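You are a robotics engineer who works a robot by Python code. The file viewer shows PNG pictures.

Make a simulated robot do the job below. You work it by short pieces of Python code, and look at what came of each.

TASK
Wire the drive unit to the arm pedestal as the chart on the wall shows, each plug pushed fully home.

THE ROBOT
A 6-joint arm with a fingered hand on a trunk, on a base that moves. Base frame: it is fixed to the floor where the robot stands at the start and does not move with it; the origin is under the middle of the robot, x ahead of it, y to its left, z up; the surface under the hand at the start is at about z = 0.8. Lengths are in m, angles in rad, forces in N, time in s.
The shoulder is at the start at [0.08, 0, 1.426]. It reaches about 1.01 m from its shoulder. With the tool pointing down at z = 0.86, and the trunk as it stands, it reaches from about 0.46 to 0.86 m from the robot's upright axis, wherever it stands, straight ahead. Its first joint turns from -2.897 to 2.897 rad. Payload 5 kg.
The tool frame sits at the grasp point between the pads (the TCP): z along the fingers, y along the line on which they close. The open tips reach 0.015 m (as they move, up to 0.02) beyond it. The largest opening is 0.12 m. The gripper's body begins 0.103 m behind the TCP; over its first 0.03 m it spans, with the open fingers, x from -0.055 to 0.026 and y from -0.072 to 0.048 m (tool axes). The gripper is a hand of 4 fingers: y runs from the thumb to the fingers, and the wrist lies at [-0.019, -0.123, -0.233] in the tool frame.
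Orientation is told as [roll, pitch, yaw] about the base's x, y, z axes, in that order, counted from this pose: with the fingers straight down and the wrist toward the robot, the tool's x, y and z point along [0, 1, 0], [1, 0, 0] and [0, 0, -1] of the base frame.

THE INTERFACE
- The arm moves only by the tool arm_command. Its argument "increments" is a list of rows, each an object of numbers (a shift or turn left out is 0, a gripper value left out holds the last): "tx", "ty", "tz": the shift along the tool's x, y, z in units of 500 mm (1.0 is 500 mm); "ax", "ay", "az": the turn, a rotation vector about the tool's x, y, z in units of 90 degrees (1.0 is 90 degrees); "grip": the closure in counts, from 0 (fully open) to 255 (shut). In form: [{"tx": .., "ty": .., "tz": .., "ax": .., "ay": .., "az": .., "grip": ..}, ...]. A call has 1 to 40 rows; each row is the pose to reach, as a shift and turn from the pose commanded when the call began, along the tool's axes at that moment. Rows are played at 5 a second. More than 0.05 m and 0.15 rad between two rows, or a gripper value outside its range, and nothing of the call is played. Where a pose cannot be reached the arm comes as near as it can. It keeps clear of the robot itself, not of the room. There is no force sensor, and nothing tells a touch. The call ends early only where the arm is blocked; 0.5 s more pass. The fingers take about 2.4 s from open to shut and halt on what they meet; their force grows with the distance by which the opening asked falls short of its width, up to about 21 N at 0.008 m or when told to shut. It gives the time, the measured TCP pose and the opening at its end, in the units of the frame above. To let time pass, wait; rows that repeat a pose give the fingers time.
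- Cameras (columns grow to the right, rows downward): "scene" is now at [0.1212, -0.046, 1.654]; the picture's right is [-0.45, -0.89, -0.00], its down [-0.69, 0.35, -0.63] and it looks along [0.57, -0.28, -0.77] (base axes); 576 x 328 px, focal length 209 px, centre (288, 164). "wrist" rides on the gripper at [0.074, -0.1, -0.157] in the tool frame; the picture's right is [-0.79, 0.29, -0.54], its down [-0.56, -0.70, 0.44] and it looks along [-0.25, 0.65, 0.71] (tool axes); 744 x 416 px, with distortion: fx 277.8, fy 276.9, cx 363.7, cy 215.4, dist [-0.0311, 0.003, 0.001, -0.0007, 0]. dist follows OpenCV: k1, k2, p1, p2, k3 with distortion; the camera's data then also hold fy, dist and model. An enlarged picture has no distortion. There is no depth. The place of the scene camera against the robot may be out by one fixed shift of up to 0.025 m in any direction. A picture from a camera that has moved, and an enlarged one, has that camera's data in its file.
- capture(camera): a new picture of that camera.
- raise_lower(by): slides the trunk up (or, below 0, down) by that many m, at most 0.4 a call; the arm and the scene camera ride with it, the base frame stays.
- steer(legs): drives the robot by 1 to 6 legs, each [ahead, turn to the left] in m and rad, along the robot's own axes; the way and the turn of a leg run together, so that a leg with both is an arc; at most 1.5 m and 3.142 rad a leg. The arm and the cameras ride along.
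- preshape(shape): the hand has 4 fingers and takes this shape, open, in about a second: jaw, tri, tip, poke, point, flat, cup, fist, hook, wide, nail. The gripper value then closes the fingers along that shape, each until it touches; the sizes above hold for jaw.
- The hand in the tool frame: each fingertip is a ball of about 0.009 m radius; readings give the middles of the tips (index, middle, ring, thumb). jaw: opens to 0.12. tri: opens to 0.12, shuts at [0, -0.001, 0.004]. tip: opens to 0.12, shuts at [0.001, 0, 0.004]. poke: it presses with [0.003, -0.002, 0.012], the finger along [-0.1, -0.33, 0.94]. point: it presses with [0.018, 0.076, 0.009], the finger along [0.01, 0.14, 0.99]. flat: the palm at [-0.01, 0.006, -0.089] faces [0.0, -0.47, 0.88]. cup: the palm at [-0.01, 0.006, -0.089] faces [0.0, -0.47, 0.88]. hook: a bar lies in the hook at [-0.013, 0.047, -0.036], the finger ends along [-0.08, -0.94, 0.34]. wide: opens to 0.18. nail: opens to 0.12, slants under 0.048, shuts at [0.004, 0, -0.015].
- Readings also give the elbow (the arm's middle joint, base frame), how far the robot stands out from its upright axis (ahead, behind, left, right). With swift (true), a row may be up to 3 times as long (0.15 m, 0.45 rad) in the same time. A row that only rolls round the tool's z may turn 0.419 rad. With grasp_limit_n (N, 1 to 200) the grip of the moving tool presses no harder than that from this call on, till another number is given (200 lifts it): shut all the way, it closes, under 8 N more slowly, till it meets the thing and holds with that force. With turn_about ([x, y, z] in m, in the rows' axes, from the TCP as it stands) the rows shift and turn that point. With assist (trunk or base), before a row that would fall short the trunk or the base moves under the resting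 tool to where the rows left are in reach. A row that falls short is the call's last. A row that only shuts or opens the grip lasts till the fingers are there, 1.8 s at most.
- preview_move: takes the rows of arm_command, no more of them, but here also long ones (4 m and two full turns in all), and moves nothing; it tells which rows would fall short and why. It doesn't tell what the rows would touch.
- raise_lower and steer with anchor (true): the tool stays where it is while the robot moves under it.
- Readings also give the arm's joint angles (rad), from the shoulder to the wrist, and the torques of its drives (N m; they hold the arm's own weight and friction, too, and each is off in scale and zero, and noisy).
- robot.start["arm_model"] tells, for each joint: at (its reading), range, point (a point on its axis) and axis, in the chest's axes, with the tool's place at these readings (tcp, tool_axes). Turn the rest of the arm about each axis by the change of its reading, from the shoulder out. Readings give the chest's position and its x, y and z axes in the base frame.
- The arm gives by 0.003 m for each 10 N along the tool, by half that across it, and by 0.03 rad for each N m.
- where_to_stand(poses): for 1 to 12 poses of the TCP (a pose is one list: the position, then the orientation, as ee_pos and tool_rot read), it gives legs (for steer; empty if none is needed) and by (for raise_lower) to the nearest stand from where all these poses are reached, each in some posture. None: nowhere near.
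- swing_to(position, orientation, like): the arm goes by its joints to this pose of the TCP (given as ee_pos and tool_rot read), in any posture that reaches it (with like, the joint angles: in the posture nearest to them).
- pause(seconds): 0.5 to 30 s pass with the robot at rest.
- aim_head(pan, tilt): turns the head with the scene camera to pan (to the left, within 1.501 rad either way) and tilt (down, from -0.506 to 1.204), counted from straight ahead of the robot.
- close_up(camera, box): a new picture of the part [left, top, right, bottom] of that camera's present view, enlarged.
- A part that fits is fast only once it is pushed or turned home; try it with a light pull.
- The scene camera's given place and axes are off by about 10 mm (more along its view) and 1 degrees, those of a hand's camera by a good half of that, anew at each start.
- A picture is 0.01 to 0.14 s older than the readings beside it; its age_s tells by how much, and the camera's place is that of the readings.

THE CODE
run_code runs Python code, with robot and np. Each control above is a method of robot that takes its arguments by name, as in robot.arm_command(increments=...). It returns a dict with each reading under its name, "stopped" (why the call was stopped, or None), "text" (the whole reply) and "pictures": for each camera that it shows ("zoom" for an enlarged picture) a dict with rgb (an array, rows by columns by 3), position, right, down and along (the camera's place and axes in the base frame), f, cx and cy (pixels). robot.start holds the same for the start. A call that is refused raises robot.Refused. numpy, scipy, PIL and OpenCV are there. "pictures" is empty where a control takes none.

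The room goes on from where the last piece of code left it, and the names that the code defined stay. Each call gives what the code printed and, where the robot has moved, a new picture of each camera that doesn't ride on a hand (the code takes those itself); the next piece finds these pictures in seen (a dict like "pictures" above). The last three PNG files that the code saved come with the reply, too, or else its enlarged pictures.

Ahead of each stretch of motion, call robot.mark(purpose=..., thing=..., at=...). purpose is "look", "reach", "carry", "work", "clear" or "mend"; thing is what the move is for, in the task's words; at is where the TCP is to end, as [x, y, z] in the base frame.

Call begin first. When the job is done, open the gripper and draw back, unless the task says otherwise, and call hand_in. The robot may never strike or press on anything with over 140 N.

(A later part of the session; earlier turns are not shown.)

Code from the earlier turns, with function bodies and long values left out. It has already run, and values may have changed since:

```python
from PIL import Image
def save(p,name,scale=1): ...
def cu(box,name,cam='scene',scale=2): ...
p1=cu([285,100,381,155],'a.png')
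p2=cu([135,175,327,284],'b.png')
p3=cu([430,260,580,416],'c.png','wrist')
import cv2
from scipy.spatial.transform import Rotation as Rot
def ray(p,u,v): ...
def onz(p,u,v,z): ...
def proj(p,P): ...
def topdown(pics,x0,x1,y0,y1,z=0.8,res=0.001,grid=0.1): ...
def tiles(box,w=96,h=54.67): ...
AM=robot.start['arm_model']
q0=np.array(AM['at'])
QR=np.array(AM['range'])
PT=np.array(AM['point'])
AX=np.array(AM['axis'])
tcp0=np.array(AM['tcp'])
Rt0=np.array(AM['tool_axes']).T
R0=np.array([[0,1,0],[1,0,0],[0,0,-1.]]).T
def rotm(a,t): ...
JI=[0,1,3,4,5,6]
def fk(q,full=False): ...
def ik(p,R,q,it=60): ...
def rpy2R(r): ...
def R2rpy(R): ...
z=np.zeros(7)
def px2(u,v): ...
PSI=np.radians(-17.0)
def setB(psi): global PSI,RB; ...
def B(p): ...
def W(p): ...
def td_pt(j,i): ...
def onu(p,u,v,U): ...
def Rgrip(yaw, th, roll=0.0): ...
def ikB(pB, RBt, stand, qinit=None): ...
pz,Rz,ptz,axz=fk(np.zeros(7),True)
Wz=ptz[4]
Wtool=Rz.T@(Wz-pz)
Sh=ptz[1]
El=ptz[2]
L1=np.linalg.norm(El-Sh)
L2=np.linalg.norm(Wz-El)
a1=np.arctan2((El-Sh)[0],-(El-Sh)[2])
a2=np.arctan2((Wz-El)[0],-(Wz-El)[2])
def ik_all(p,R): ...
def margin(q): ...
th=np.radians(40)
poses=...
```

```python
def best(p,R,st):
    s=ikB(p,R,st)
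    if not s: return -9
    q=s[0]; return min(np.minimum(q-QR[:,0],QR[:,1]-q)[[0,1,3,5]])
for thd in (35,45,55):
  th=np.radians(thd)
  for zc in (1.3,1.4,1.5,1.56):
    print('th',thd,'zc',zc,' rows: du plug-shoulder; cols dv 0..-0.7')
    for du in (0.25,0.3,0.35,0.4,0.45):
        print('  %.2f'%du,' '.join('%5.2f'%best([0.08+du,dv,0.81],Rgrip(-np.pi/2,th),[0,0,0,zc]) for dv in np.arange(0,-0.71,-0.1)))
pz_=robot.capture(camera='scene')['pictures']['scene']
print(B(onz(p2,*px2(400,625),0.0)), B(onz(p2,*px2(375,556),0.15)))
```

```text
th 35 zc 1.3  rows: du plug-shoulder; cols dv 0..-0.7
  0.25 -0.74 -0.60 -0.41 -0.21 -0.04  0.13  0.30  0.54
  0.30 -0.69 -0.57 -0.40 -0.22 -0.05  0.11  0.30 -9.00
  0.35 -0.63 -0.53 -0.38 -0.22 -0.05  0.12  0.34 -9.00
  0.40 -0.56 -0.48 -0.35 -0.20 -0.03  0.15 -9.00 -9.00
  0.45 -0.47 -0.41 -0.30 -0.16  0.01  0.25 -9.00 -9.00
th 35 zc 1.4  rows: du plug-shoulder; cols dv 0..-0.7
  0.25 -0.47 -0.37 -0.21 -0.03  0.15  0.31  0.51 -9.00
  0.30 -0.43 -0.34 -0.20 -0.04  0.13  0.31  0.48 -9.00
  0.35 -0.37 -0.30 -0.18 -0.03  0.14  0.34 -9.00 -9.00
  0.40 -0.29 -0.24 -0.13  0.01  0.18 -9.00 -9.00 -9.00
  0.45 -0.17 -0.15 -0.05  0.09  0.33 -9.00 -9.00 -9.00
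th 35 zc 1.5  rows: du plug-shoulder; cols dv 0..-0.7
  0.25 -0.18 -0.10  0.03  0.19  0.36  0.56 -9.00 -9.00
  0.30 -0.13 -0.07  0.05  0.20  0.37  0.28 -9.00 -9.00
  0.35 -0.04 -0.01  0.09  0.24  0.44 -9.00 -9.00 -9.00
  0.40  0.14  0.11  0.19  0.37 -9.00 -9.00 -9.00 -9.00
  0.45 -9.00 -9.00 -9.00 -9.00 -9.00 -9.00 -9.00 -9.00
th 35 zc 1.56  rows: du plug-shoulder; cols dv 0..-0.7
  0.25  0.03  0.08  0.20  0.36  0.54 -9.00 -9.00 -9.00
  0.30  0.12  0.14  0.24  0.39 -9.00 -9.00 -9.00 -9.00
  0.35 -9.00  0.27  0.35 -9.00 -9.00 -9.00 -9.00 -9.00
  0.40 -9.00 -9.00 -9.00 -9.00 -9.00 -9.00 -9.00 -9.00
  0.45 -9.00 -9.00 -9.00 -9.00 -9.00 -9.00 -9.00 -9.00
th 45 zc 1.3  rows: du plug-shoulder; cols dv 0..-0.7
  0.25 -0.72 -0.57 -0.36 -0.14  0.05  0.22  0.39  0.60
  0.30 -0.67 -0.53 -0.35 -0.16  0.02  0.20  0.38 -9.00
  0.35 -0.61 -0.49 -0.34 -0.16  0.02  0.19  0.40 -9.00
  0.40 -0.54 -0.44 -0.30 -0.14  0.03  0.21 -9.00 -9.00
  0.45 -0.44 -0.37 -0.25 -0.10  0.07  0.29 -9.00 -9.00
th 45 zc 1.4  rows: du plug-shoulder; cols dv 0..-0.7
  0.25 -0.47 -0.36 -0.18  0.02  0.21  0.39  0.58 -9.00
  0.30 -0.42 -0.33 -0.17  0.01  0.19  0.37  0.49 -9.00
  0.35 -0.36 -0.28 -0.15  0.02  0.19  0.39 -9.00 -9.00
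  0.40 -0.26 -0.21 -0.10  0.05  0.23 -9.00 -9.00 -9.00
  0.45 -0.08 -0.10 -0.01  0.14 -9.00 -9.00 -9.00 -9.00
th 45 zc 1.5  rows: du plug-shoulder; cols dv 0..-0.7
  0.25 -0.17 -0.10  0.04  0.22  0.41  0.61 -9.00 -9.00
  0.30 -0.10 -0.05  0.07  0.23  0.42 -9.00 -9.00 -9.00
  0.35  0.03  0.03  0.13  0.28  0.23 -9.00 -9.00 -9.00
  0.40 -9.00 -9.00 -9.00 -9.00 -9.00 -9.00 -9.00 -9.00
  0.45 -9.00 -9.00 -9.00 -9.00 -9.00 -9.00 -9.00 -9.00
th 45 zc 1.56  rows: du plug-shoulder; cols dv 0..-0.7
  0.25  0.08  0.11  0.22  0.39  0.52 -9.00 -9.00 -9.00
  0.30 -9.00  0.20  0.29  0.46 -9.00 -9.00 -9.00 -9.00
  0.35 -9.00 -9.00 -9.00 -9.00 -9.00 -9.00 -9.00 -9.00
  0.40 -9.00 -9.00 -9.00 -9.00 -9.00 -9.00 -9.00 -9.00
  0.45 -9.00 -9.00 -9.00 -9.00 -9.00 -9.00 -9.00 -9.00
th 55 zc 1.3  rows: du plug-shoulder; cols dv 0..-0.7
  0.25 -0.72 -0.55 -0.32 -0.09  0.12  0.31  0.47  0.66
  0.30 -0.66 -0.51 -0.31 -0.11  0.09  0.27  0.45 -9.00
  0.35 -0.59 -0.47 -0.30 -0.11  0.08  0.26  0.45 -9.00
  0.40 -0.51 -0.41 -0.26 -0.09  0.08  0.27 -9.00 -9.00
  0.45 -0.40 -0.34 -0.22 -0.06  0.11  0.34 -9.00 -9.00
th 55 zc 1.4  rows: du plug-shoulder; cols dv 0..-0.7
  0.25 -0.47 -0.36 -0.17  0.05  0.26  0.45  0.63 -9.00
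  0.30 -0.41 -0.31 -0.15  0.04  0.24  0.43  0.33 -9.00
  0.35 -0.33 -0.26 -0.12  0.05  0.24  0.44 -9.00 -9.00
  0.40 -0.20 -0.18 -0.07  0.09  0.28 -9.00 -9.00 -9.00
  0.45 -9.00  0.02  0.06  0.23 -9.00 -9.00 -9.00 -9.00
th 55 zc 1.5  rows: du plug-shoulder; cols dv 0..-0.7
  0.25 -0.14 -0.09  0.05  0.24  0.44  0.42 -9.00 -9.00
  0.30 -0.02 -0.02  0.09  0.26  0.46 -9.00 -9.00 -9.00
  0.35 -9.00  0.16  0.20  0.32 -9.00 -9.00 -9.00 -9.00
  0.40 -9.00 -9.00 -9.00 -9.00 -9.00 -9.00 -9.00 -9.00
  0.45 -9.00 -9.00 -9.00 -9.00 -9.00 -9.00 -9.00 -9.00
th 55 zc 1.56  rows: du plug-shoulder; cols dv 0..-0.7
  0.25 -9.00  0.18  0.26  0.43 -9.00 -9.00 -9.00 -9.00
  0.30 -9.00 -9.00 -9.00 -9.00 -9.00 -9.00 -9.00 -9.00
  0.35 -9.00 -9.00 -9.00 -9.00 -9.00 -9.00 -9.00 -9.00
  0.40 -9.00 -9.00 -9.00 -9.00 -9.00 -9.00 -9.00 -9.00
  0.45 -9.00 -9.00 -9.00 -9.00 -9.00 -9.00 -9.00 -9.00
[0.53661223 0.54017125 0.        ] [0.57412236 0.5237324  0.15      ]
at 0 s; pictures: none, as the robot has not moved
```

```python
from scipy.spatial.transform import Slerp
S={'r':robot.start}
LOG=[]
def upd(r):
    S['r']=r; return r
def meas(r=None):
    r=r or S['r']; return B(r['ee_pos']),RB.T@rpy2R(r['tool_rot'])
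def stand(r=None):
    r=r or S['r']; c=B(r['chest position']); x=B(r['chest axes'][0]); return [c[0],c[1],np.arctan2(x[1],x[0]),c[2]]
def sync(): S['cmd']=meas()
sync()
def interp(wps,start=None,dp=0.04,dr=0.12,ease=True,smooth=0):
    """wps: list of (p,R[,step]) -> list of (p,R)"""
    p0,Ra=start or S['cmd']; P=[np.array(p0)]; RR=[Ra]; T=[0.]
    for w in wps:
        p,R=np.array(w[0],float),w[1]; st=w[2] if len(w)>2 else dp
        n=max(np.linalg.norm(p-P[-1])/st,Rot.from_matrix(R@RR[-1].T).magnitude()/dr,1e-3)
        T.append(T[-1]+n); P.append(p); RR.append(R)
    T=np.array(T); P=np.array(P); sl=Slerp(T,Rot.from_matrix(np.array(RR)))
    N=int(np.ceil(T[-1]-1e-6))
    if ease and N>=4:
        w=np.ones(N+2); w[0]=w[-1]=0.35; w[1]=w[-2]=0.7; ts=np.cumsum(w)/w.sum()*T[-1]
    else: ts=np.arange(1,N+1)/N*T[-1]
    ts=np.minimum(ts,T[-1])
    Ps=np.stack([np.interp(ts,T,P[:,k]) for k in range(3)],1); Rs=sl(ts).as_matrix()
    for _ in range(smooth):
        Q=np.vstack([P[0],Ps]); Ps[:-1]=(Q[:-2]+2*Q[1:-1]+Q[2:])/4
    return list(zip(Ps,Rs))
def rows_of(path,grip=None,start=None):
    p0,Ra=start or S['cmd']; rows=[]
    for i,(p,R) in enumerate(path):
        t=Ra.T@(p-p0)/0.5; a=Rot.from_matrix(Ra.T@R).as_rotvec()/(np.pi/2)
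        d=dict(zip(['tx','ty','tz','ax','ay','az'],map(float,np.r_[t,a])))
        if grip is not None:
            g=grip[i] if hasattr(grip,'__len__') else grip
            if g is not None: d['grip']=float(g)
        rows.append(d)
    return rows
def check(path,st=None,q=None,verbose=False):
    st=st or stand(); q=np.array(S['r']['joint angles']) if q is None else q; mm=9; mj=0; out=[]
    for i,(p,R) in enumerate(path):
        s=ikB(p,R,st)
        if not s: print('row',i,'out of reach',p.round(3)); return None
        qn=min(s,key=lambda x:np.abs(x-q).sum()); mj=max(mj,np.abs(qn-q).max()); q=qn; mm=min(mm,margin(q)); out.append(q)
        if verbose: print(i,p.round(3),q[JI].round(2),round(margin(q),2))
    print('rows',len(path),'min margin %.2f max joint step %.2f'%(mm,mj),'end q',q[JI].round(2)); return out
def play(path,grip=None,**kw):
    i=0
    while i<len(path):
        seg=path[i:i+40]; g=grip[i:i+40] if hasattr(grip,'__len__') else grip
        r=upd(robot.arm_command(increments=rows_of(seg,g),**kw)); i+=40
        if r['stopped']:
            print('STOPPED',r['stopped']); print(r['text']); sync(); return r
        S['cmd']=seg[-1]
    p,R=meas(); print('t %.1f at'%r['t'],p.round(4),'err mm',((p-S['cmd'][0])*1e3).round(1),'mrad',(Rot.from_matrix(R@S['cmd'][1].T).as_rotvec()*1e3).round(1),'open',r['opening'])
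    return r
def mark(purpose,thing,pB): robot.mark(purpose=purpose,thing=thing,at=[float(x) for x in W(pB)])
TH=np.radians(40)
tgt=(B([0.60,0.08,1.12]),Rgrip(np.pi/2-PSI,TH))
path=interp([tgt]); check(path,verbose=True)
print(robot.preview_move(increments=rows_of(path))['text'])
```

```text
0 [ 0.643 -0.295  1.23 ] [ 0.99  0.94  1.54  0.6  -2.02 -0.59] -0.02
1 [ 0.639 -0.269  1.225] [ 0.96  0.91  1.6   0.62 -2.05 -0.53] -0.04
2 [ 0.632 -0.232  1.218] [ 0.93  0.86  1.68  0.65 -2.08 -0.44] -0.07
3 [ 0.626 -0.195  1.21 ] [ 0.89  0.81  1.75  0.67 -2.1  -0.36] -0.09
4 [ 0.62  -0.158  1.203] [ 0.85  0.77  1.82  0.7  -2.11 -0.28] -0.11
5 [ 0.614 -0.12   1.195] [ 0.81  0.72  1.88  0.72 -2.12 -0.19] -0.11
6 [ 0.607 -0.083  1.188] [ 0.77  0.68  1.94  0.74 -2.12 -0.12] -0.11
7 [ 0.601 -0.046  1.18 ] [ 0.72  0.63  1.99  0.76 -2.11 -0.04] -0.1
8 [ 0.595 -0.009  1.173] [ 0.67  0.59  2.03  0.76 -2.09  0.03] -0.08
9 [0.588 0.028 1.165] [ 0.61  0.54  2.07  0.77 -2.06  0.1 ] -0.06
10 [0.582 0.065 1.158] [ 0.55  0.5   2.1   0.76 -2.03  0.16] -0.02
11 [0.576 0.102 1.15 ] [ 0.49  0.45  2.12  0.76 -1.99  0.21] 0.02
12 [0.57  0.139 1.143] [ 0.43  0.41  2.14  0.75 -1.94  0.27] 0.07
13 [0.563 0.176 1.135] [ 0.36  0.37  2.15  0.73 -1.88  0.32] 0.13
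14 [0.557 0.213 1.128] [ 0.29  0.34  2.15  0.71 -1.81  0.36] 0.2
15 [0.553 0.239 1.123] [ 0.24  0.31  2.15  0.7  -1.76  0.39] 0.25
16 [0.55  0.252 1.12 ] [ 0.21  0.3   2.15  0.69 -1.73  0.41] 0.27
rows 17 min margin -0.11 max joint step 0.08 end q [ 0.21  0.3   2.15  0.69 -1.73  0.41]
would fall short: row 1, 2, 3, 4, 5, 6, 7, 8, 9, 10, 11, 12, 13, 14, 15, 16, 17 (row 1: joint 5 at its end (1 is at the shoulder); short by 0.007 m and 0.0 rad; another posture of the arm reaches the last pose; with assist the robot looks for a place from which the rows are in reach)
fingertips at the last pose, as now bent (base frame): [[0.667, 0.088, 1.122], [0.668, 0.072, 1.107], [0.668, 0.052, 1.097], [0.53, 0.081, 1.119]]
at 0 s; pictures: scene
```

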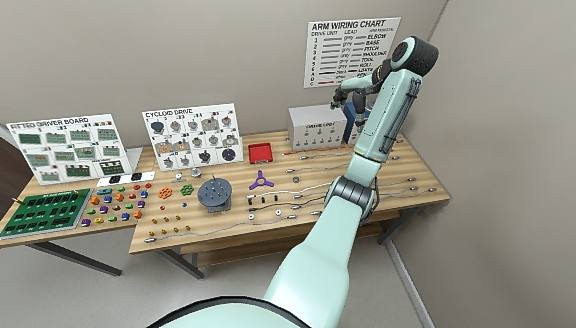

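```python
def fkB(q,st=None):
    st=st or stand(); Rc=Rot.from_euler('z',st[2]).as_matrix(); p,R=fk(q); return Rc@p+np.array([st[0],st[1],st[3]]),Rc@R
def qof(p,R,qref=None,st=None):
    qref=np.array(S['r']['joint angles']) if qref is None else qref
    s=ikB(p,R,st or stand())
    return min(s,key=lambda x:np.abs(x-qref).sum()) if s else None
def jway(a,b,n=8,qref=None):
    qa=qof(*a,qref); qb=qof(*b,qa)
    return [fkB(qa+(qb-qa)*k/n) for k in range(1,n)]+[b]
path=interp(jway(S['cmd'],tgt)); check(path)
print(np.array([p for p,_ in path])[::3].round(3))
print(robot.preview_move(increments=rows_of(path))['text'])
mark('reach','grey lead plug',tgt[0]); r=play(path)
print(r['text'])
```

```text
rows 18 min margin 0.00 max joint step 0.07 end q [ 0.21  0.3   2.15  0.69 -1.73  0.41]
[[ 0.649 -0.295  1.229]
 [ 0.675 -0.201  1.201]
 [ 0.684 -0.091  1.172]
 [ 0.67   0.019  1.15 ]
 [ 0.634  0.125  1.132]
 [ 0.575  0.221  1.122]]
every row is in reach
fingertips at the last pose, as now bent (base frame): [[0.667, 0.088, 1.122], [0.668, 0.072, 1.107], [0.668, 0.052, 1.097], [0.53, 0.081, 1.119]]
t 4.0 at [0.5485 0.252  1.1204] err mm [-1.9  0.   0.4] mrad [-0.3  4.1  2. ] open 0.1196
t: 4.0
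ee_pos: [0.5982, 0.0806, 1.1204]
tool_rot: [0.699, 0.004, 0.002]
opening: 0.1196
shape: jaw
fingertips: [[0.008, 0.0684, 0.0042], [-0.0142, 0.0693, 0.0048], [-0.0354, 0.0692, -0.0001], [0.0005, -0.0692, 0.0016]]
joint angles: [0.208, 0.305, 0.0, 2.149, 0.688, -1.738, 0.414]
joint torques: [0.29, 15.92, 0.29, 7.84, 0.73, 1.47, -0.07]
elbow: [0.2361, -0.034, 1.0483]
joints allow a turn about the tool's z of: [0.524, -1.745]
trunk travel left (down, up): [-0.705, 0.135]
robot x, y, heading: [0.0017, -0.0023, 0.001]
stands out: [0.691, 0.296, 0.338, 0.338]
chest position: [0.001, 0.0, 1.4262]
chest axes: [[1.0, 0.0, -0.0002], [0.0, 1.0, -0.0001], [0.0002, 0.0001, 1.0]]
head pan, tilt: [-0.464, 0.883]
at 4 s; pictures: scene
```

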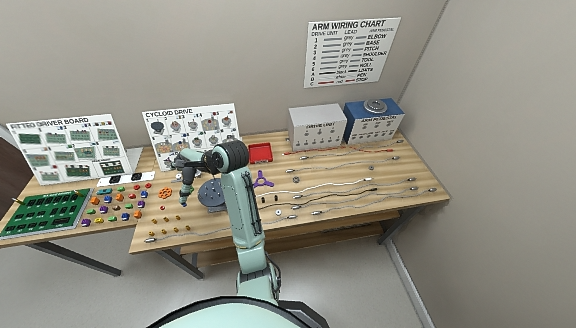

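```python
def planeview(pics,origin,ex,ey,w,h,res):
    """bench-frame plane: origin top-left, ex right, ey down"""
    J,I=np.meshgrid(np.arange(int(w/res)),np.arange(int(h/res)))
    P=W(np.array(origin)+J[...,None]*res*np.array(ex)+I[...,None]*res*np.array(ey))
    out=np.zeros(J.shape+(3,),np.uint8)
    for p in pics:
        uv=proj(p,P).astype(np.float32); hh,ww=p['rgb'].shape[:2]
        m=(uv[...,0]>=0)&(uv[...,0]<=ww-1)&(uv[...,1]>=0)&(uv[...,1]<=hh-1)&((P-p['position'])@p['along']>0.02)
        im=cv2.remap(p['rgb'].astype(np.uint8),uv[...,0],uv[...,1],cv2.INTER_CUBIC); out[m]=im[m]
    return out
def benchmap(pics,u0,u1,v0,v1,z=0.805,res=0.0007,grid=0.05):
    out=planeview(pics,[u1,v1,z],[0,-1,0],[-1,0,0],v1-v0,u1-u0,res)
    if grid:
        for x in np.arange(np.ceil(u0/grid-1e-6)*grid,u1,grid):
            i=int(round((u1-x)/res)); cv2.putText(out,'%.3f'%x if grid<0.05 else '%.2f'%x,(2,i+4),0,0.4,(255,0,0),1)
            for y in np.arange(np.ceil(v0/grid-1e-6)*grid,v1,grid):
                cv2.drawMarker(out,(int(round((v1-y)/res)),i),(0,0,255),cv2.MARKER_CROSS,5,1)
        for y in np.arange(np.ceil(v0/grid-1e-6)*grid,v1,grid):
            cv2.putText(out,'%.2f'%y,(int(round((v1-y)/res))-18,12),0,0.4,(255,0,0),1)
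    return out
def sv(a,n): Image.fromarray(a).save(n)
T1=tiles([250,100,460,235])
sv(benchmap(T1,0.46,0.98,-0.9,0.15),'a.png')
Tc=tiles([295,10,410,95])
sv(planeview(Tc,[1.07,-0.2,1.62],[0,-1,0],[0,0,-1],0.7,0.6,0.0008),'b.png')
sv(planeview(T1,[0.902,-0.15,1.0],[0,-1,0],[0,0,-1],0.66,0.22,0.00045),'c.png')
```

```text
at 4 s; pictures: a.png, b.png, c.png
```

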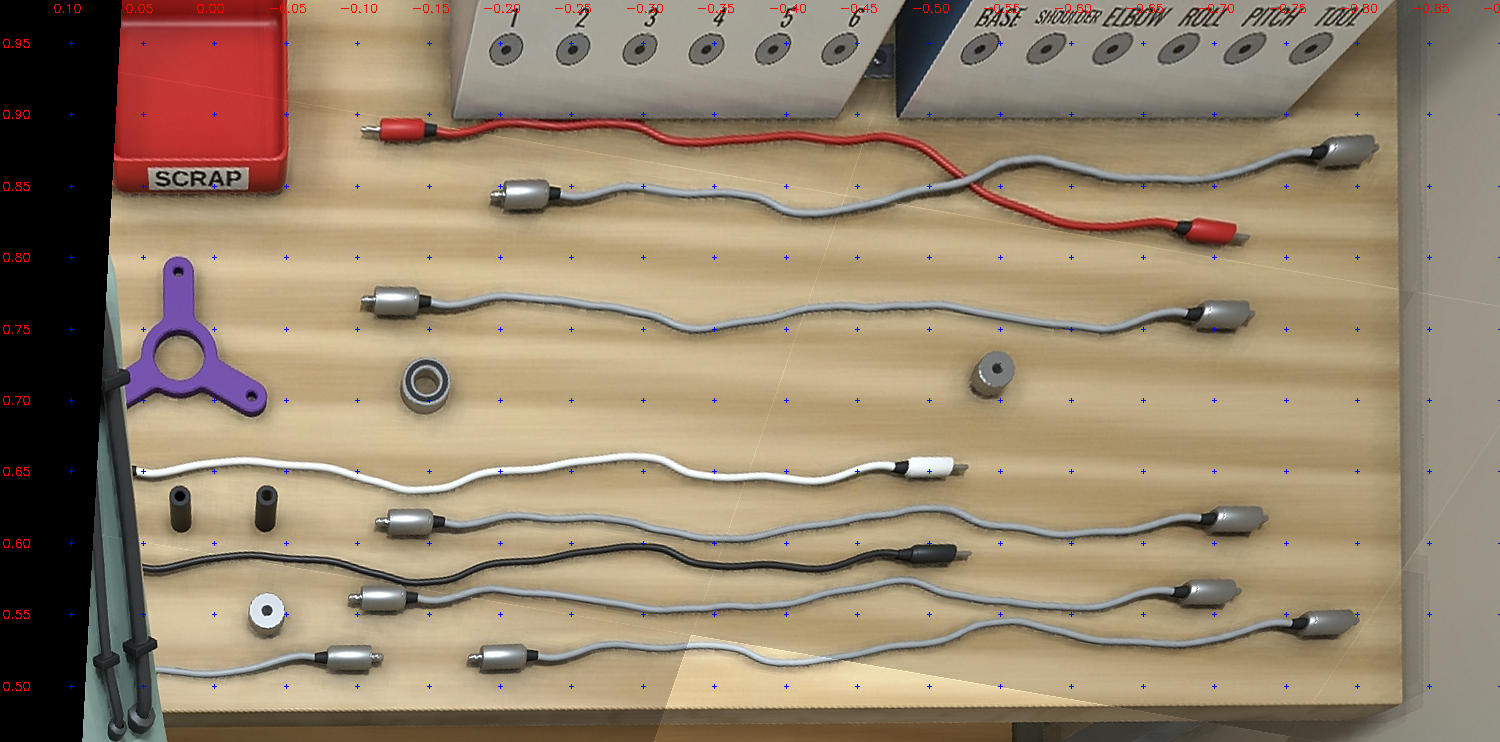

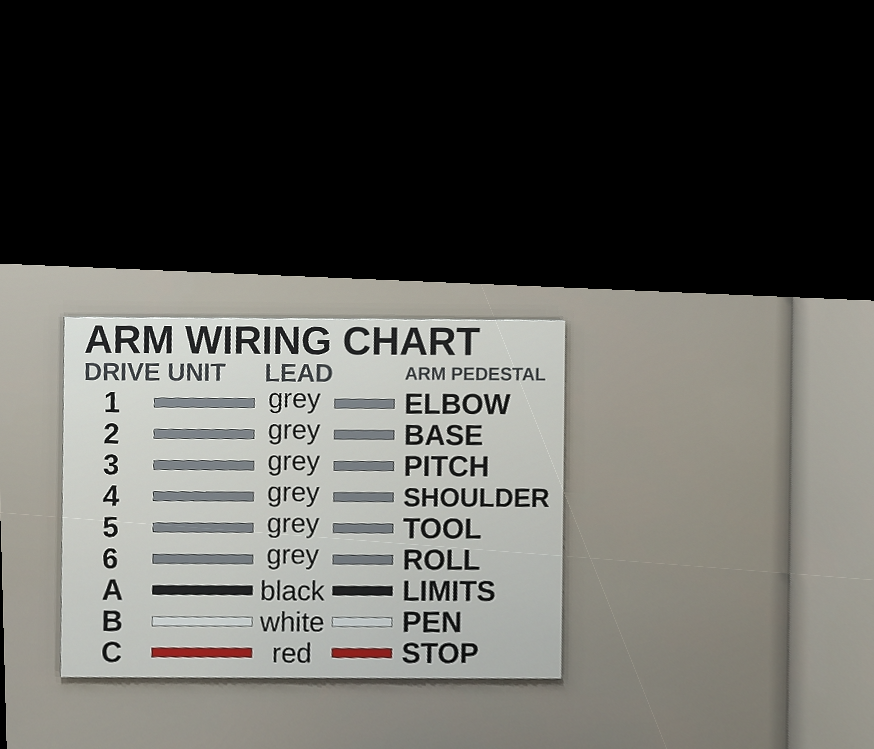

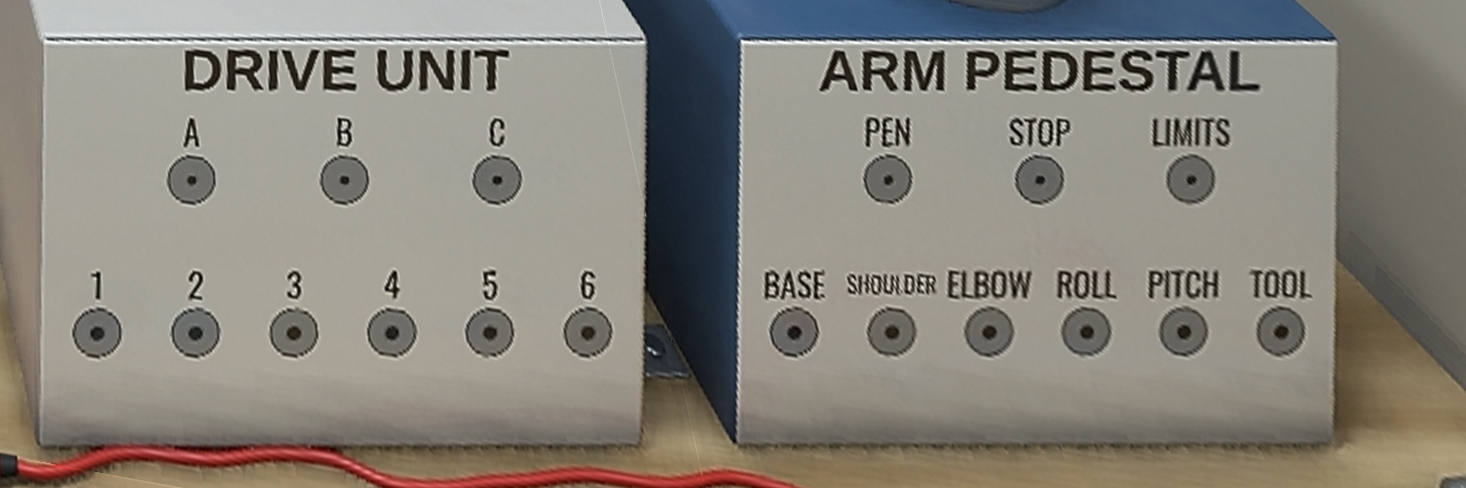

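```python
mark('reach','grey lead plug',[0.765,-0.145,1.12])
a=np.radians(66)
r=upd(robot.steer(legs=[[0,float(-a+PSI)],[0.18,0],[float(0.1*a),float(a)]])); print(r['text']); print(stand())
r=upd(robot.preshape(shape='tip')); print(r['text']); sync(); print(S['cmd'])
r=robot.capture(camera='wrist'); save(r['pictures']['wrist'],'c.png',2)
```

```text
t: 13.5
ee_pos: [0.6912, -0.3597, 1.1189]
tool_rot: [0.699, 0.002, -0.29]
opening: 0.1196
shape: jaw
fingertips: [[0.008, 0.0684, 0.0042], [-0.0142, 0.0693, 0.0048], [-0.0354, 0.0692, -0.0001], [0.0005, -0.0692, 0.0016]]
joint angles: [0.209, 0.305, 0.0, 2.145, 0.689, -1.737, 0.412]
joint torques: [0.24, 15.74, 0.31, 8.03, 0.74, 1.3, -0.07]
elbow: [0.3084, -0.3663, 1.0469]
trunk travel left (down, up): [-0.705, 0.135]
robot x, y, heading: [0.0909, -0.2633, -0.29]
stands out: [0.692, 0.296, 0.338, 0.338]
chest position: [0.0921, -0.2641, 1.426]
chest axes: [[0.9582, -0.286, -0.0003], [0.286, 0.9582, -0.0001], [0.0004, 0.0, 1.0]]
head pan, tilt: [-0.464, 0.883]
[np.float64(0.16529103524147035), np.float64(-0.22563265204487362), np.float64(0.006647644882454151), np.float64(1.426)]
t: 14.4
ee_pos: [0.6903, -0.3593, 1.1206]
tool_rot: [0.699, 0.002, -0.29]
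opening: 0.1131
shape: tip
fingertips: [[0.0014, 0.0669, 0.0032], [-0.012, -0.0038, -0.05], [-0.0328, -0.0084, -0.062], [0.0, -0.0703, 0.0018]]
joint angles: [0.209, 0.305, 0.0, 2.147, 0.689, -1.738, 0.412]
joint torques: [-0.37, 16.09, 0.19, 7.68, 0.67, 1.4, -0.13]
elbow: [0.3084, -0.3663, 1.0469]
trunk travel left (down, up): [-0.705, 0.135]
robot x, y, heading: [0.0909, -0.2633, -0.29]
stands out: [0.679, 0.296, 0.338, 0.338]
chest position: [0.0937, -0.2638, 1.426]
chest axes: [[0.9583, -0.2859, 0.0], [0.2859, 0.9583, 0.0001], [0.0, -0.0001, 1.0]]
head pan, tilt: [-0.464, 0.883]
(array([ 0.76518633, -0.14177611,  1.1206    ]), array([[-0.00384641,  0.99997552, -0.00584588],
       [ 0.76547744,  0.00670591,  0.64342779],
       [ 0.64345124, -0.002     , -0.76548449]]))
at 15 s; pictures: scene, c.png
```

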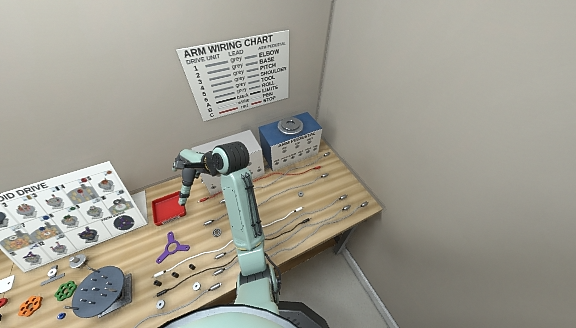

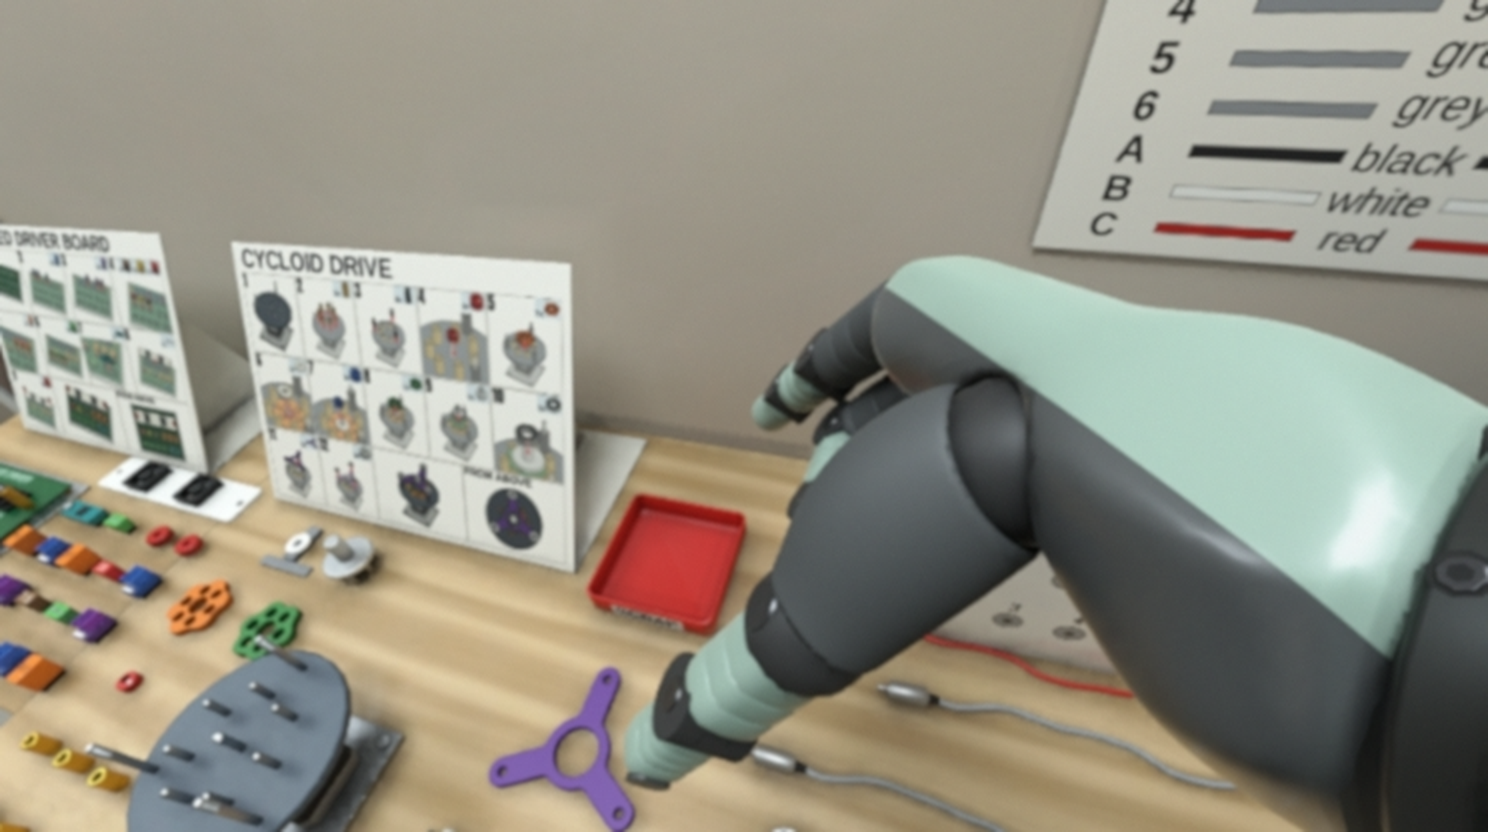

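```python
pa=cu([160,140,260,220],'a.png',scale=3)
p,R=meas()
for n,t in zip('imrt',S['r']['fingertips']): print(n,proj(pa,W(p+R@np.array(t)))*3)
pb=cu([360,110,500,280],'b.png','wrist',scale=2.5)
print(pa['rgb'].shape,pb['rgb'].shape)
```

```text
i [474.63502513 323.18901268]
m [653.54386325 378.0905803 ]
r [760.15141359 367.70146345]
t [570.41746436 723.91588503]
(328, 576, 3) (417, 744, 3)
at 18 s; pictures: a.png, b.png
```

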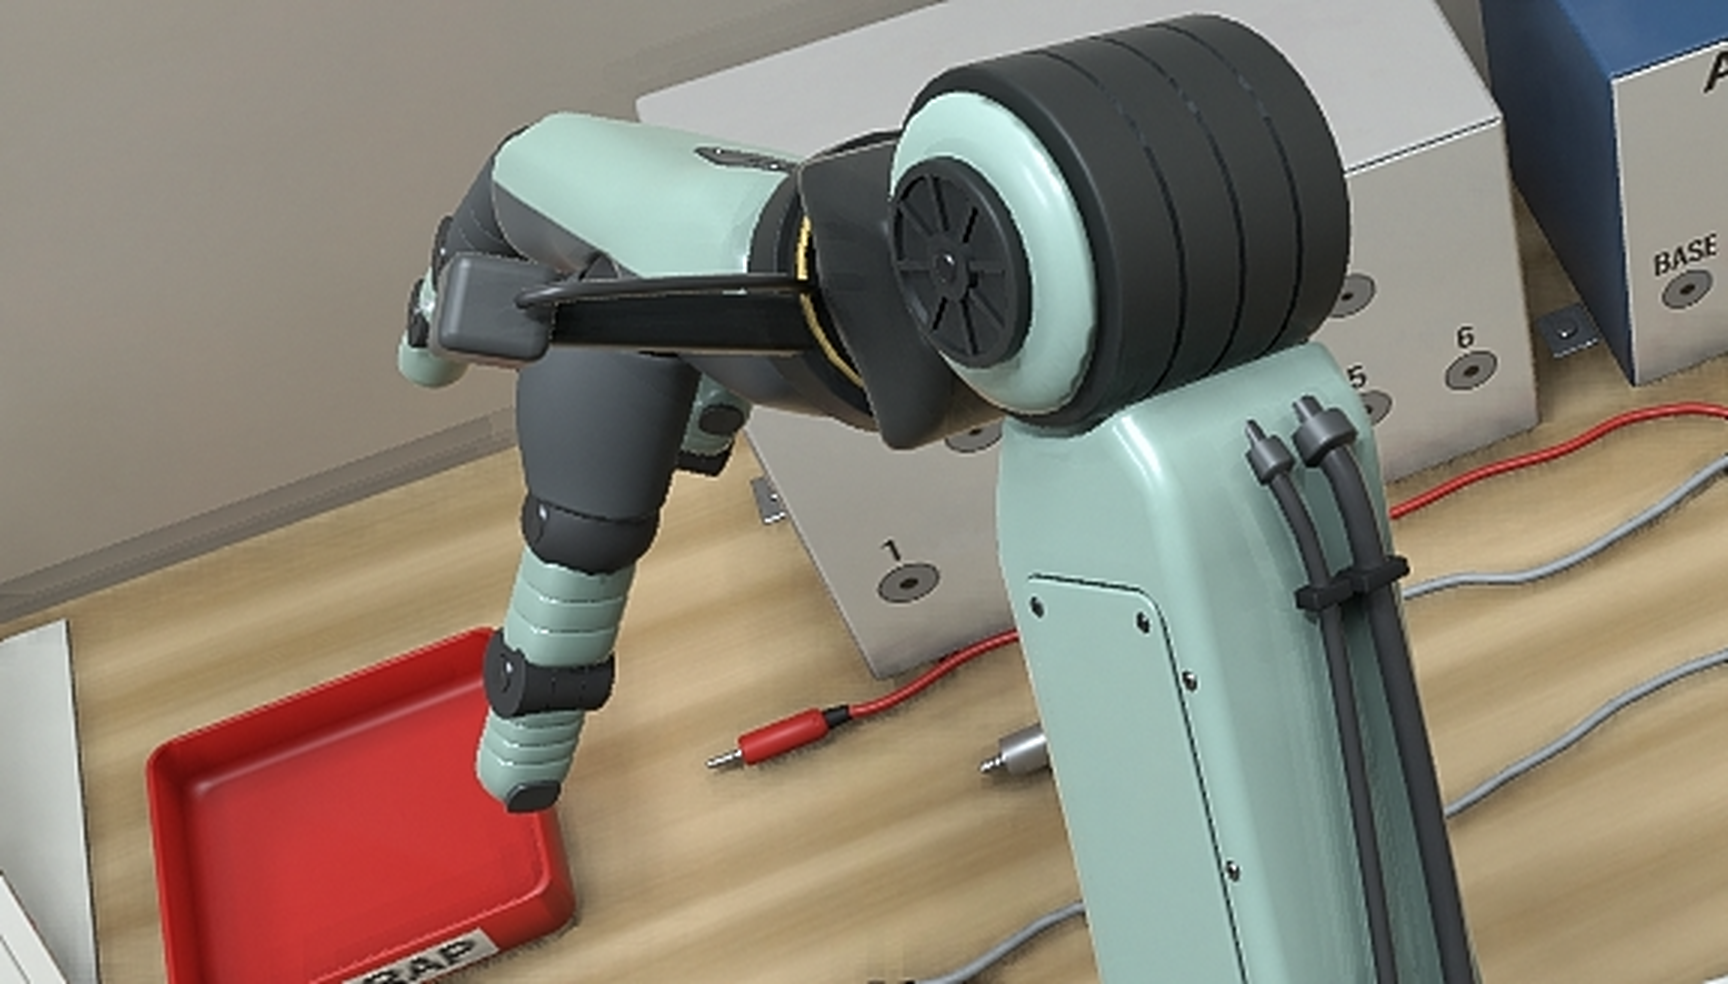

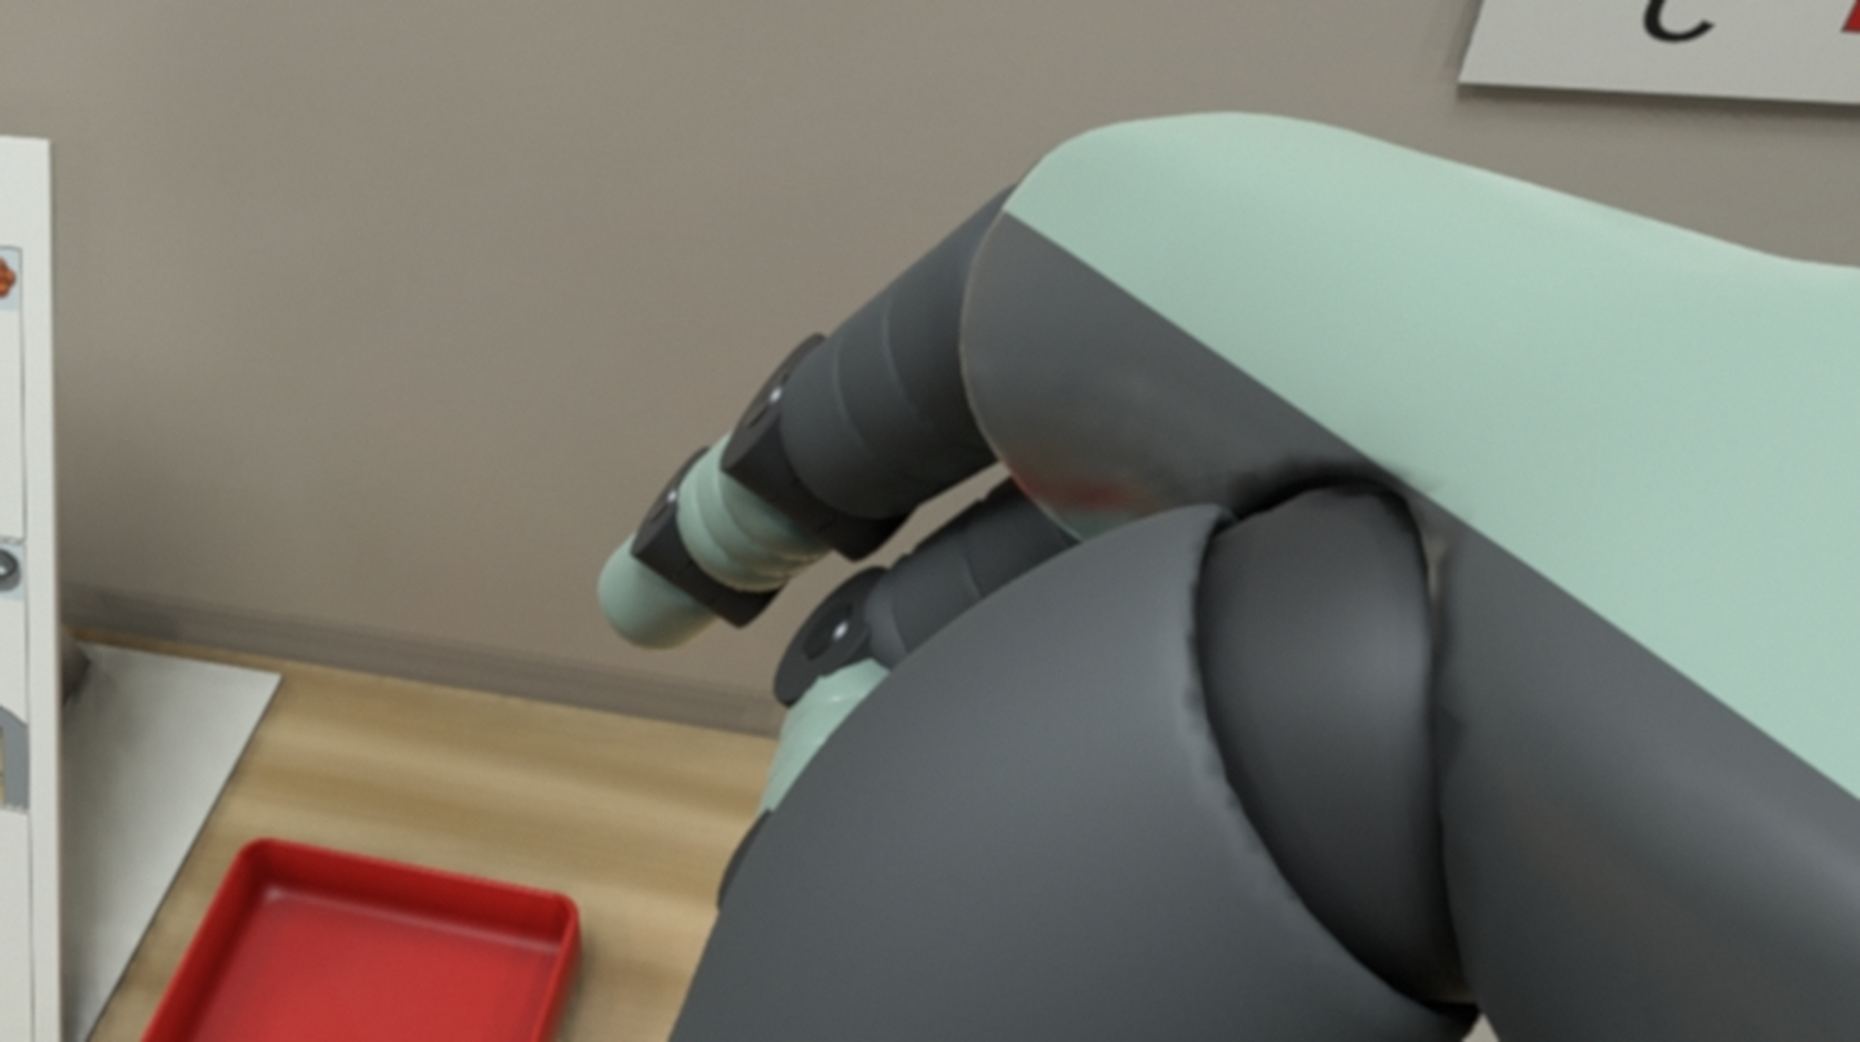

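```python
from scipy.optimize import least_squares
NAMES_D=['1','2','3','4','5','6','A','B','C']; NAMES_P=['BASE','SHOULDER','ELBOW','ROLL','PITCH','TOOL','PEN','STOP','LIMITS']
G=dict(u=0.902,vD=-0.304,vP=-0.617,z=0.850,yaw=0.0,s=0.0443,s2=0.0686,dz=0.0686,du=0.0)
def sock(n,g=None):
    g=g or G
    i=(NAMES_D+NAMES_P).index(n); c=g['vD'] if i<9 else g['vP']; k=i%9
    v=c+(2.5-k)*g['s'] if k<6 else c+(7-k)*g['s2']; z=g['z']+(g['dz'] if k>=6 else 0)
    return np.array([g['u']-(v+0.47)*g['yaw']+(g['du'] if i>=9 else 0),v,z])
CAL=dict(wrist=np.zeros(6),scene=np.zeros(6))
def fix(p,cam,c=None,extra=None):
    c=CAL[cam] if c is None else c
    if extra is not None: c=c+extra
    Rc=np.stack([p['right'],p['down'],p['along']],1); U,_,Vt=np.linalg.svd(Rc); Rc=U@Vt
    Rn=Rc@Rot.from_rotvec(c[3:]).as_matrix(); q=dict(p); q['position']=np.array(p['position'])+Rc@c[:3]
    q['right'],q['down'],q['along']=Rn.T; return q
def templ(res,rh):
    n=int(0.0135/res); y,x=np.mgrid[-n:n+1,-n:n+1]*res; r=np.hypot(x,y)
    t=np.where(r<rh,30,np.where(r<0.0103,115,np.where(r<0.0110,70,170))).astype(np.float32)
    return cv2.GaussianBlur(t,(0,0),0.0004/res)
def findsock(p,P,upper=False,search=0.012,res=0.0002):
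    h=0.0135+search
    im=planeview([p],P+np.array([0,h,h]),[0,-1,0],[0,0,-1],2*h,2*h,res)
    g=cv2.cvtColor(im,cv2.COLOR_RGB2GRAY).astype(np.float32); t=templ(res,0.0022 if upper else 0.003)
    m=cv2.matchTemplate(g,t,cv2.TM_CCOEFF_NORMED); i,j=np.unravel_index(np.argmax(m),m.shape); sc=m[i,j]
    if 0<i<m.shape[0]-1 and 0<j<m.shape[1]-1:
        di=0.5*(m[i-1,j]-m[i+1,j])/(m[i-1,j]-2*m[i,j]+m[i+1,j]); dj=0.5*(m[i,j-1]-m[i,j+1])/(m[i,j-1]-2*m[i,j]+m[i,j+1])
    else: return None,0,im
    n=t.shape[0]//2; Q=P+np.array([0,h-(j+dj+n)*res,h-(i+di+n)*res]); return Q,sc,im
OBS=[]  # (cam, group, pic-without-rgb, name or point, uv, sigma_px)
def slim(p): return {k:v for k,v in p.items() if k!='rgb'}
def inview(p,P,m=15):
    uv=proj(p,W(P)); h,w=p['rgb'].shape[:2]; return m<uv[0]<w-m and m<uv[1]<h-m and (W(P)-p['position'])@p['along']>0.02
def addsocks(pics,cam,group,names=None,shift=(0,0,0),search=0.012,thr=0.85,add=True):
    out={}
    for n in names or NAMES_D+NAMES_P:
        bestc=None
        for p in pics:
            q=fix(p,cam); P=sock(n)+np.array(shift)
            if not inview(q,P): continue
            Q,sc,_=findsock(q,P,(NAMES_D+NAMES_P).index(n)%9>=6,search)
            if sc>thr and (bestc is None or sc>bestc[0]): bestc=(sc,p,proj(q,W(Q)),Q)
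        if bestc:
            if add: OBS.append((cam,group,slim(bestc[1]),n,bestc[2]))
            out[n]=(round(float(bestc[0]),2),((bestc[3]-sock(n))*1e3).round(1)[1:].tolist())
    return out
print(addsocks(T1,'scene','s0'))
T2=tiles([190,130,330,200])
print(addsocks(T2,'scene','s1',search=0.018))
print(addsocks([p3],'wrist','w0',shift=(0,-0.024,0.003),search=0.014,thr=0.75))
# hand geometry from the wrist picture
p,R=meas(); camT=R.T@(B(pb['position'])-p); print('cam in tool',camT)
def tool_onx(pic,u,v,x,ax=0):
    o,d=ray(pic,u,v); o=R.T@(B(o)-p); d=R.T@B(d); return o+d*(x-o[ax])/d[ax]
for n,(u,v,x) in dict(mPIP=(830,630,-0.003),mDIP=(748,870,-0.003),iPIP=(765,405,0.016),iDIP=(660,515,0.012),itip=(655,592,0.0014)).items(): print(n,tool_onx(pb,u/2.5,v/2.5,x).round(4))
```

```text
{'1': (0.94, [-0.3, 0.3]), '2': (0.94, [-0.3, 0.3]), '3': (0.94, [-0.2, 0.4]), '4': (0.94, [0.0, 0.5]), '5': (0.93, [0.2, 0.5]), '6': (0.93, [0.4, 0.5]), 'A': (0.93, [-0.6, 0.6]), 'B': (0.93, [-0.9, 0.6]), 'C': (0.94, [-0.9, 0.6]), 'BASE': (0.93, [-1.0, 0.7]), 'SHOULDER': (0.95, [-0.6, 0.7]), 'ELBOW': (0.96, [-0.1, 0.8]), 'ROLL': (0.96, [0.4, 0.9]), 'PITCH': (0.96, [1.0, 0.9]), 'TOOL': (0.95, [1.6, 1.0]), 'PEN': (0.92, [-1.0, 0.8]), 'STOP': (0.94, [-0.7, 0.7]), 'LIMITS': (0.96, [-0.1, 0.8])}
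{'1': (0.94, [-5.1, 5.7]), '6': (0.93, [-4.5, 6.8]), 'BASE': (0.94, [-5.9, 7.3]), 'ELBOW': (0.94, [-4.9, 7.8]), 'ROLL': (0.93, [-4.3, 8.1]), 'PITCH': (0.93, [-3.6, 8.2]), 'TOOL': (0.91, [-2.9, 8.4]), 'STOP': (0.92, [-5.4, 7.3]), 'LIMITS': (0.92, [-4.8, 7.6])}
{'C': (0.78, [-21.0, 10.6]), 'ROLL': (0.96, [-20.8, 10.9]), 'PITCH': (0.95, [-20.5, 11.0]), 'TOOL': (0.95, [-20.3, 11.0]), 'STOP': (0.96, [-20.7, 11.5]), 'LIMITS': (0.95, [-20.5, 11.7])}
cam in tool [ 0.07471496 -0.09863096 -0.1552315 ]
mPIP [-0.003   0.0437 -0.0334]
mDIP [-0.003   0.0093 -0.029 ]
iPIP [ 0.016   0.066  -0.0369]
iDIP [ 0.012   0.0707 -0.0083]
itip [0.0014 0.0754 0.0083]
at 20 s; pictures: 053_zoom.png, 054_zoom.png, 055_zoom.png
```

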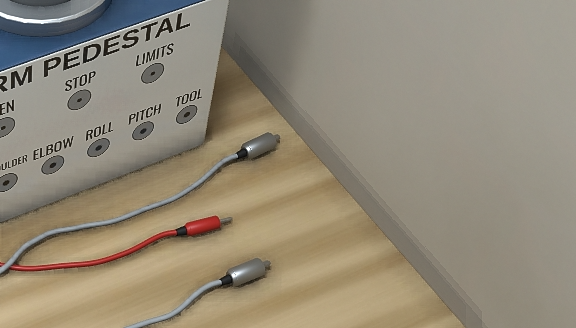

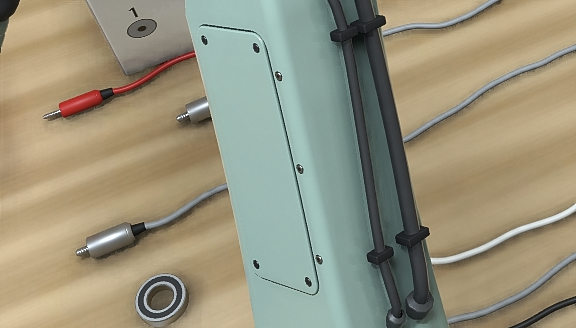

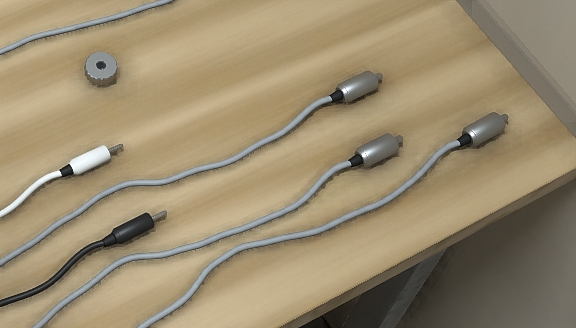

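```python
r=robot.capture(camera='wrist'); print({k:v for k,v in r.items() if k not in('pictures','text')}); pw=r['pictures']['wrist']; print(slim(pw)); print(slim(pb))
p,R=meas(); ft=np.array(S['r']['fingertips'])
PTS=[] # known points: cam, group, pic, P(bench), uv, sigma(m)
PTS.append(('wrist','w1',slim(pb),p+R@ft[0],np.array([655,592])/2.5-0.3,0.002))
PTS.append(('scene','s1',slim(pa),p+R@ft[0],np.array([433,352])/3-0.3,0.002))
PTS.append(('scene','s1',slim(pa),p+R@ft[3],np.array([520,763])/3-0.3,0.002))
PTS.append(('wrist','w1',slim(pw),p+R@ft[3],np.array([662,748])/2-0.25,0.002))
Tw=[robot.close_up(camera='wrist',box=[470,270,590,337])['pictures']['zoom']]
print(addsocks(Tw,'wrist','w1',names=['3','4'],shift=(0,-0.02,0.01),search=0.016,thr=0.7))
GK=['u','vD','vP','z','yaw','s','s2','dz','du']
def bundle(verbose=True):
    groups=sorted({(o[0],o[1]) for o in OBS}|{(o[0],o[1]) for o in PTS}); gi={g:i for i,g in enumerate(groups)}
    x0=np.r_[CAL['wrist'],CAL['scene'],[G[k] for k in GK],np.zeros(6*len(groups))]
    def un(x): return dict(wrist=x[:6],scene=x[6:12]),dict(zip(GK,x[12:21])),x[21:].reshape(-1,6)
    def res(x,parts=False):
        c,g,e=un(x); out=[]; cache={}
        def cam_(cam,gr,pic):
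            k=id(pic)
            if k not in cache: cache[k]=fix(pic,cam,c[cam],e[gi[(cam,gr)]])
            return cache[k]
        for cam,gr,pic,n,uv in OBS:
            q=cam_(cam,gr,pic); P=W(sock(n,g)); d=np.linalg.norm(P-q['position']); out.append((proj(q,P)-uv)/pic['f']*d/(0.0002+0.0002*d))
        for cam,gr,pic,P,uv,sg in PTS:
            q=cam_(cam,gr,pic); P=W(P); d=np.linalg.norm(P-q['position']); out.append((proj(q,P)-uv)/pic['f']*d/sg)
        pri=np.r_[c['wrist']/([.004]*3+[.007]*3),c['scene']/([.016]*3+[.012]*3),(e/([.001]*3+[.002]*3)).ravel(),(g['s']-0.045)/0.001,(g['s2']-0.07)/0.002,(g['dz']-0.07)/0.002,g['du']/0.001]
        if parts: return np.array(out),pri
        return np.r_[np.ravel(out),pri]
    s=least_squares(res,x0,x_scale=1e-3,loss='soft_l1',f_scale=2.0); c,g,e=un(s.x); CAL.update(c); G.update(g)
    S['gerr']={g_:e[i] for g_,i in gi.items()}
    cov=np.linalg.inv(s.jac.T@s.jac); sd=np.sqrt(np.diag(cov))
    o,pri=res(s.x,True)
    if verbose:
        print('wrist',(c['wrist']*1e3).round(1),'+-',(sd[:6]*1e3).round(1)); print('scene',(c['scene']*1e3).round(1),'+-',(sd[6:12]*1e3).round(1))
        print({k:round(float(v),4) for k,v in g.items()},(sd[12:21]*1e3).round(1)); print('rms',np.sqrt((o**2).mean()).round(2),'pts',o[len(OBS):].round(1).tolist(),'grp rms',np.sqrt((pri[12:-4]**2).mean()).round(2))
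bundle()
```

```text
{'stopped': None, 'taken': ''}
{'position': array([ 0.5839, -0.3721,  1.2877]), 'right': array([ 0.0043, -0.9956, -0.0938]), 'down': array([-0.7132,  0.0627, -0.6982]), 'along': array([ 0.7009,  0.0698, -0.7098]), 'f': 277.8, 'cx': 363.7, 'cy': 215.4, 'fy': 276.9, 'dist': array([-0.0311,  0.003 ,  0.001 , -0.0007,  0.    ]), 'model': 'radial', 'age_s': 0.027}
{'position': array([ 0.5839, -0.3721,  1.2877]), 'right': array([ 0.0042, -0.9956, -0.0938]), 'down': array([-0.7132,  0.0627, -0.6982]), 'along': array([ 0.7009,  0.0698, -0.7098]), 'f': 670.9, 'cx': 209.4, 'cy': 259.1, 'age_s': 0.022}
{'3': (0.96, [-14.6, 17.0]), '4': (0.92, [-13.5, 17.4])}
wrist [-0.6  3.  -3.   3.5  3.5 -0.9] +- [1.7 1.6 2.6 3.7 4.1 3.4]
scene [ 5.  -8.8 -6.6 -0.7 11.9 -0.8] +- [3.  3.4 3.6 4.  3.2 3.4]
{'u': 0.9076, 'vD': -0.3263, 'vP': -0.6452, 'z': 0.8532, 'yaw': 0.0033, 's': 0.0448, 's2': 0.0698, 'dz': 0.0699, 'du': 0.0001} [3.5 1.5 2.9 4.7 4.3 0.3 0.4 0.5 0.4]
rms 0.2 pts [[-0.0, 0.4], [-0.3, 0.6], [0.8, -0.6], [-0.2, 0.3]] grp rms 0.3
at 22 s; pictures: 057_zoom.png
```

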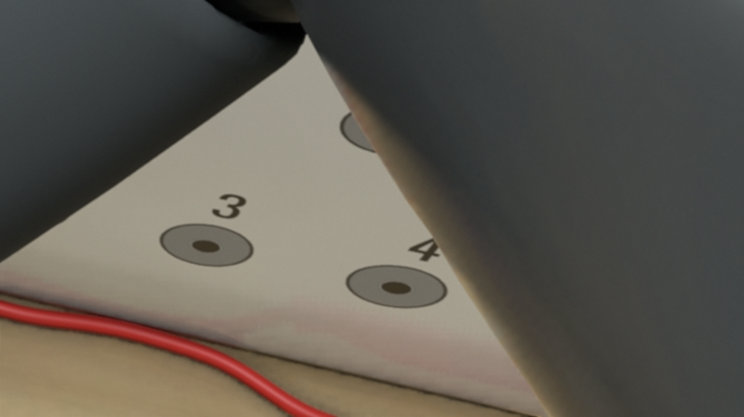

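```python
TH=np.radians(35)
hov=np.array([0.815,-0.235,0.89])
mark('reach','grey lead plug for socket 5',hov)
upd(robot.raise_lower(by=-0.07)); sync()
path=interp([(hov,Rgrip(np.pi/2,TH))],dp=0.025); check(path)
n=len(path); r=play(path,grip=list(np.linspace(20,170,n)))
print(r['fingertips'],stand())
CAMLOG=[]
def wcap():
    p=robot.capture(camera='wrist')['pictures']['wrist']; CAMLOG.append((S['cmd'],meas(),slim(p))); return p
pw=wcap(); save(pw,'c.png',2)
def camtool(p,pose): return pose[1].T@(B(p['position'])-pose[0]), Rot.from_matrix(pose[1].T@RB.T@np.stack([p['right'],p['down'],p['along']],1)).as_rotvec()
print(camtool(pw,meas()),camtool(pw,S['cmd']))
```

```text
rows 10 min margin 0.28 max joint step 0.06 end q [ 0.35  0.27  1.7   0.69 -1.44 -0.03]
t 26.0 at [ 0.8153 -0.2344  0.8904] err mm [0.3 0.6 0.4] mrad [ 5.1 -1.  -3.3] open 0.0446
[[-0.0003, 0.0295, 0.0046], [-0.0118, -0.0041, -0.0568], [-0.033, -0.0075, -0.065], [-0.0001, -0.0327, 0.0046]] [np.float64(0.16692223360454134), np.float64(-0.22617963641422484), np.float64(0.006743473062054244), np.float64(1.3566)]
(array([ 0.07374667, -0.09834782, -0.15619954]), array([-0.60852376,  0.83983889,  2.45175219])) (array([ 0.07390997, -0.09827048, -0.15626768]), array([-0.60464324,  0.84508581,  2.45546119]))
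at 26 s; pictures: scene, c.png
```

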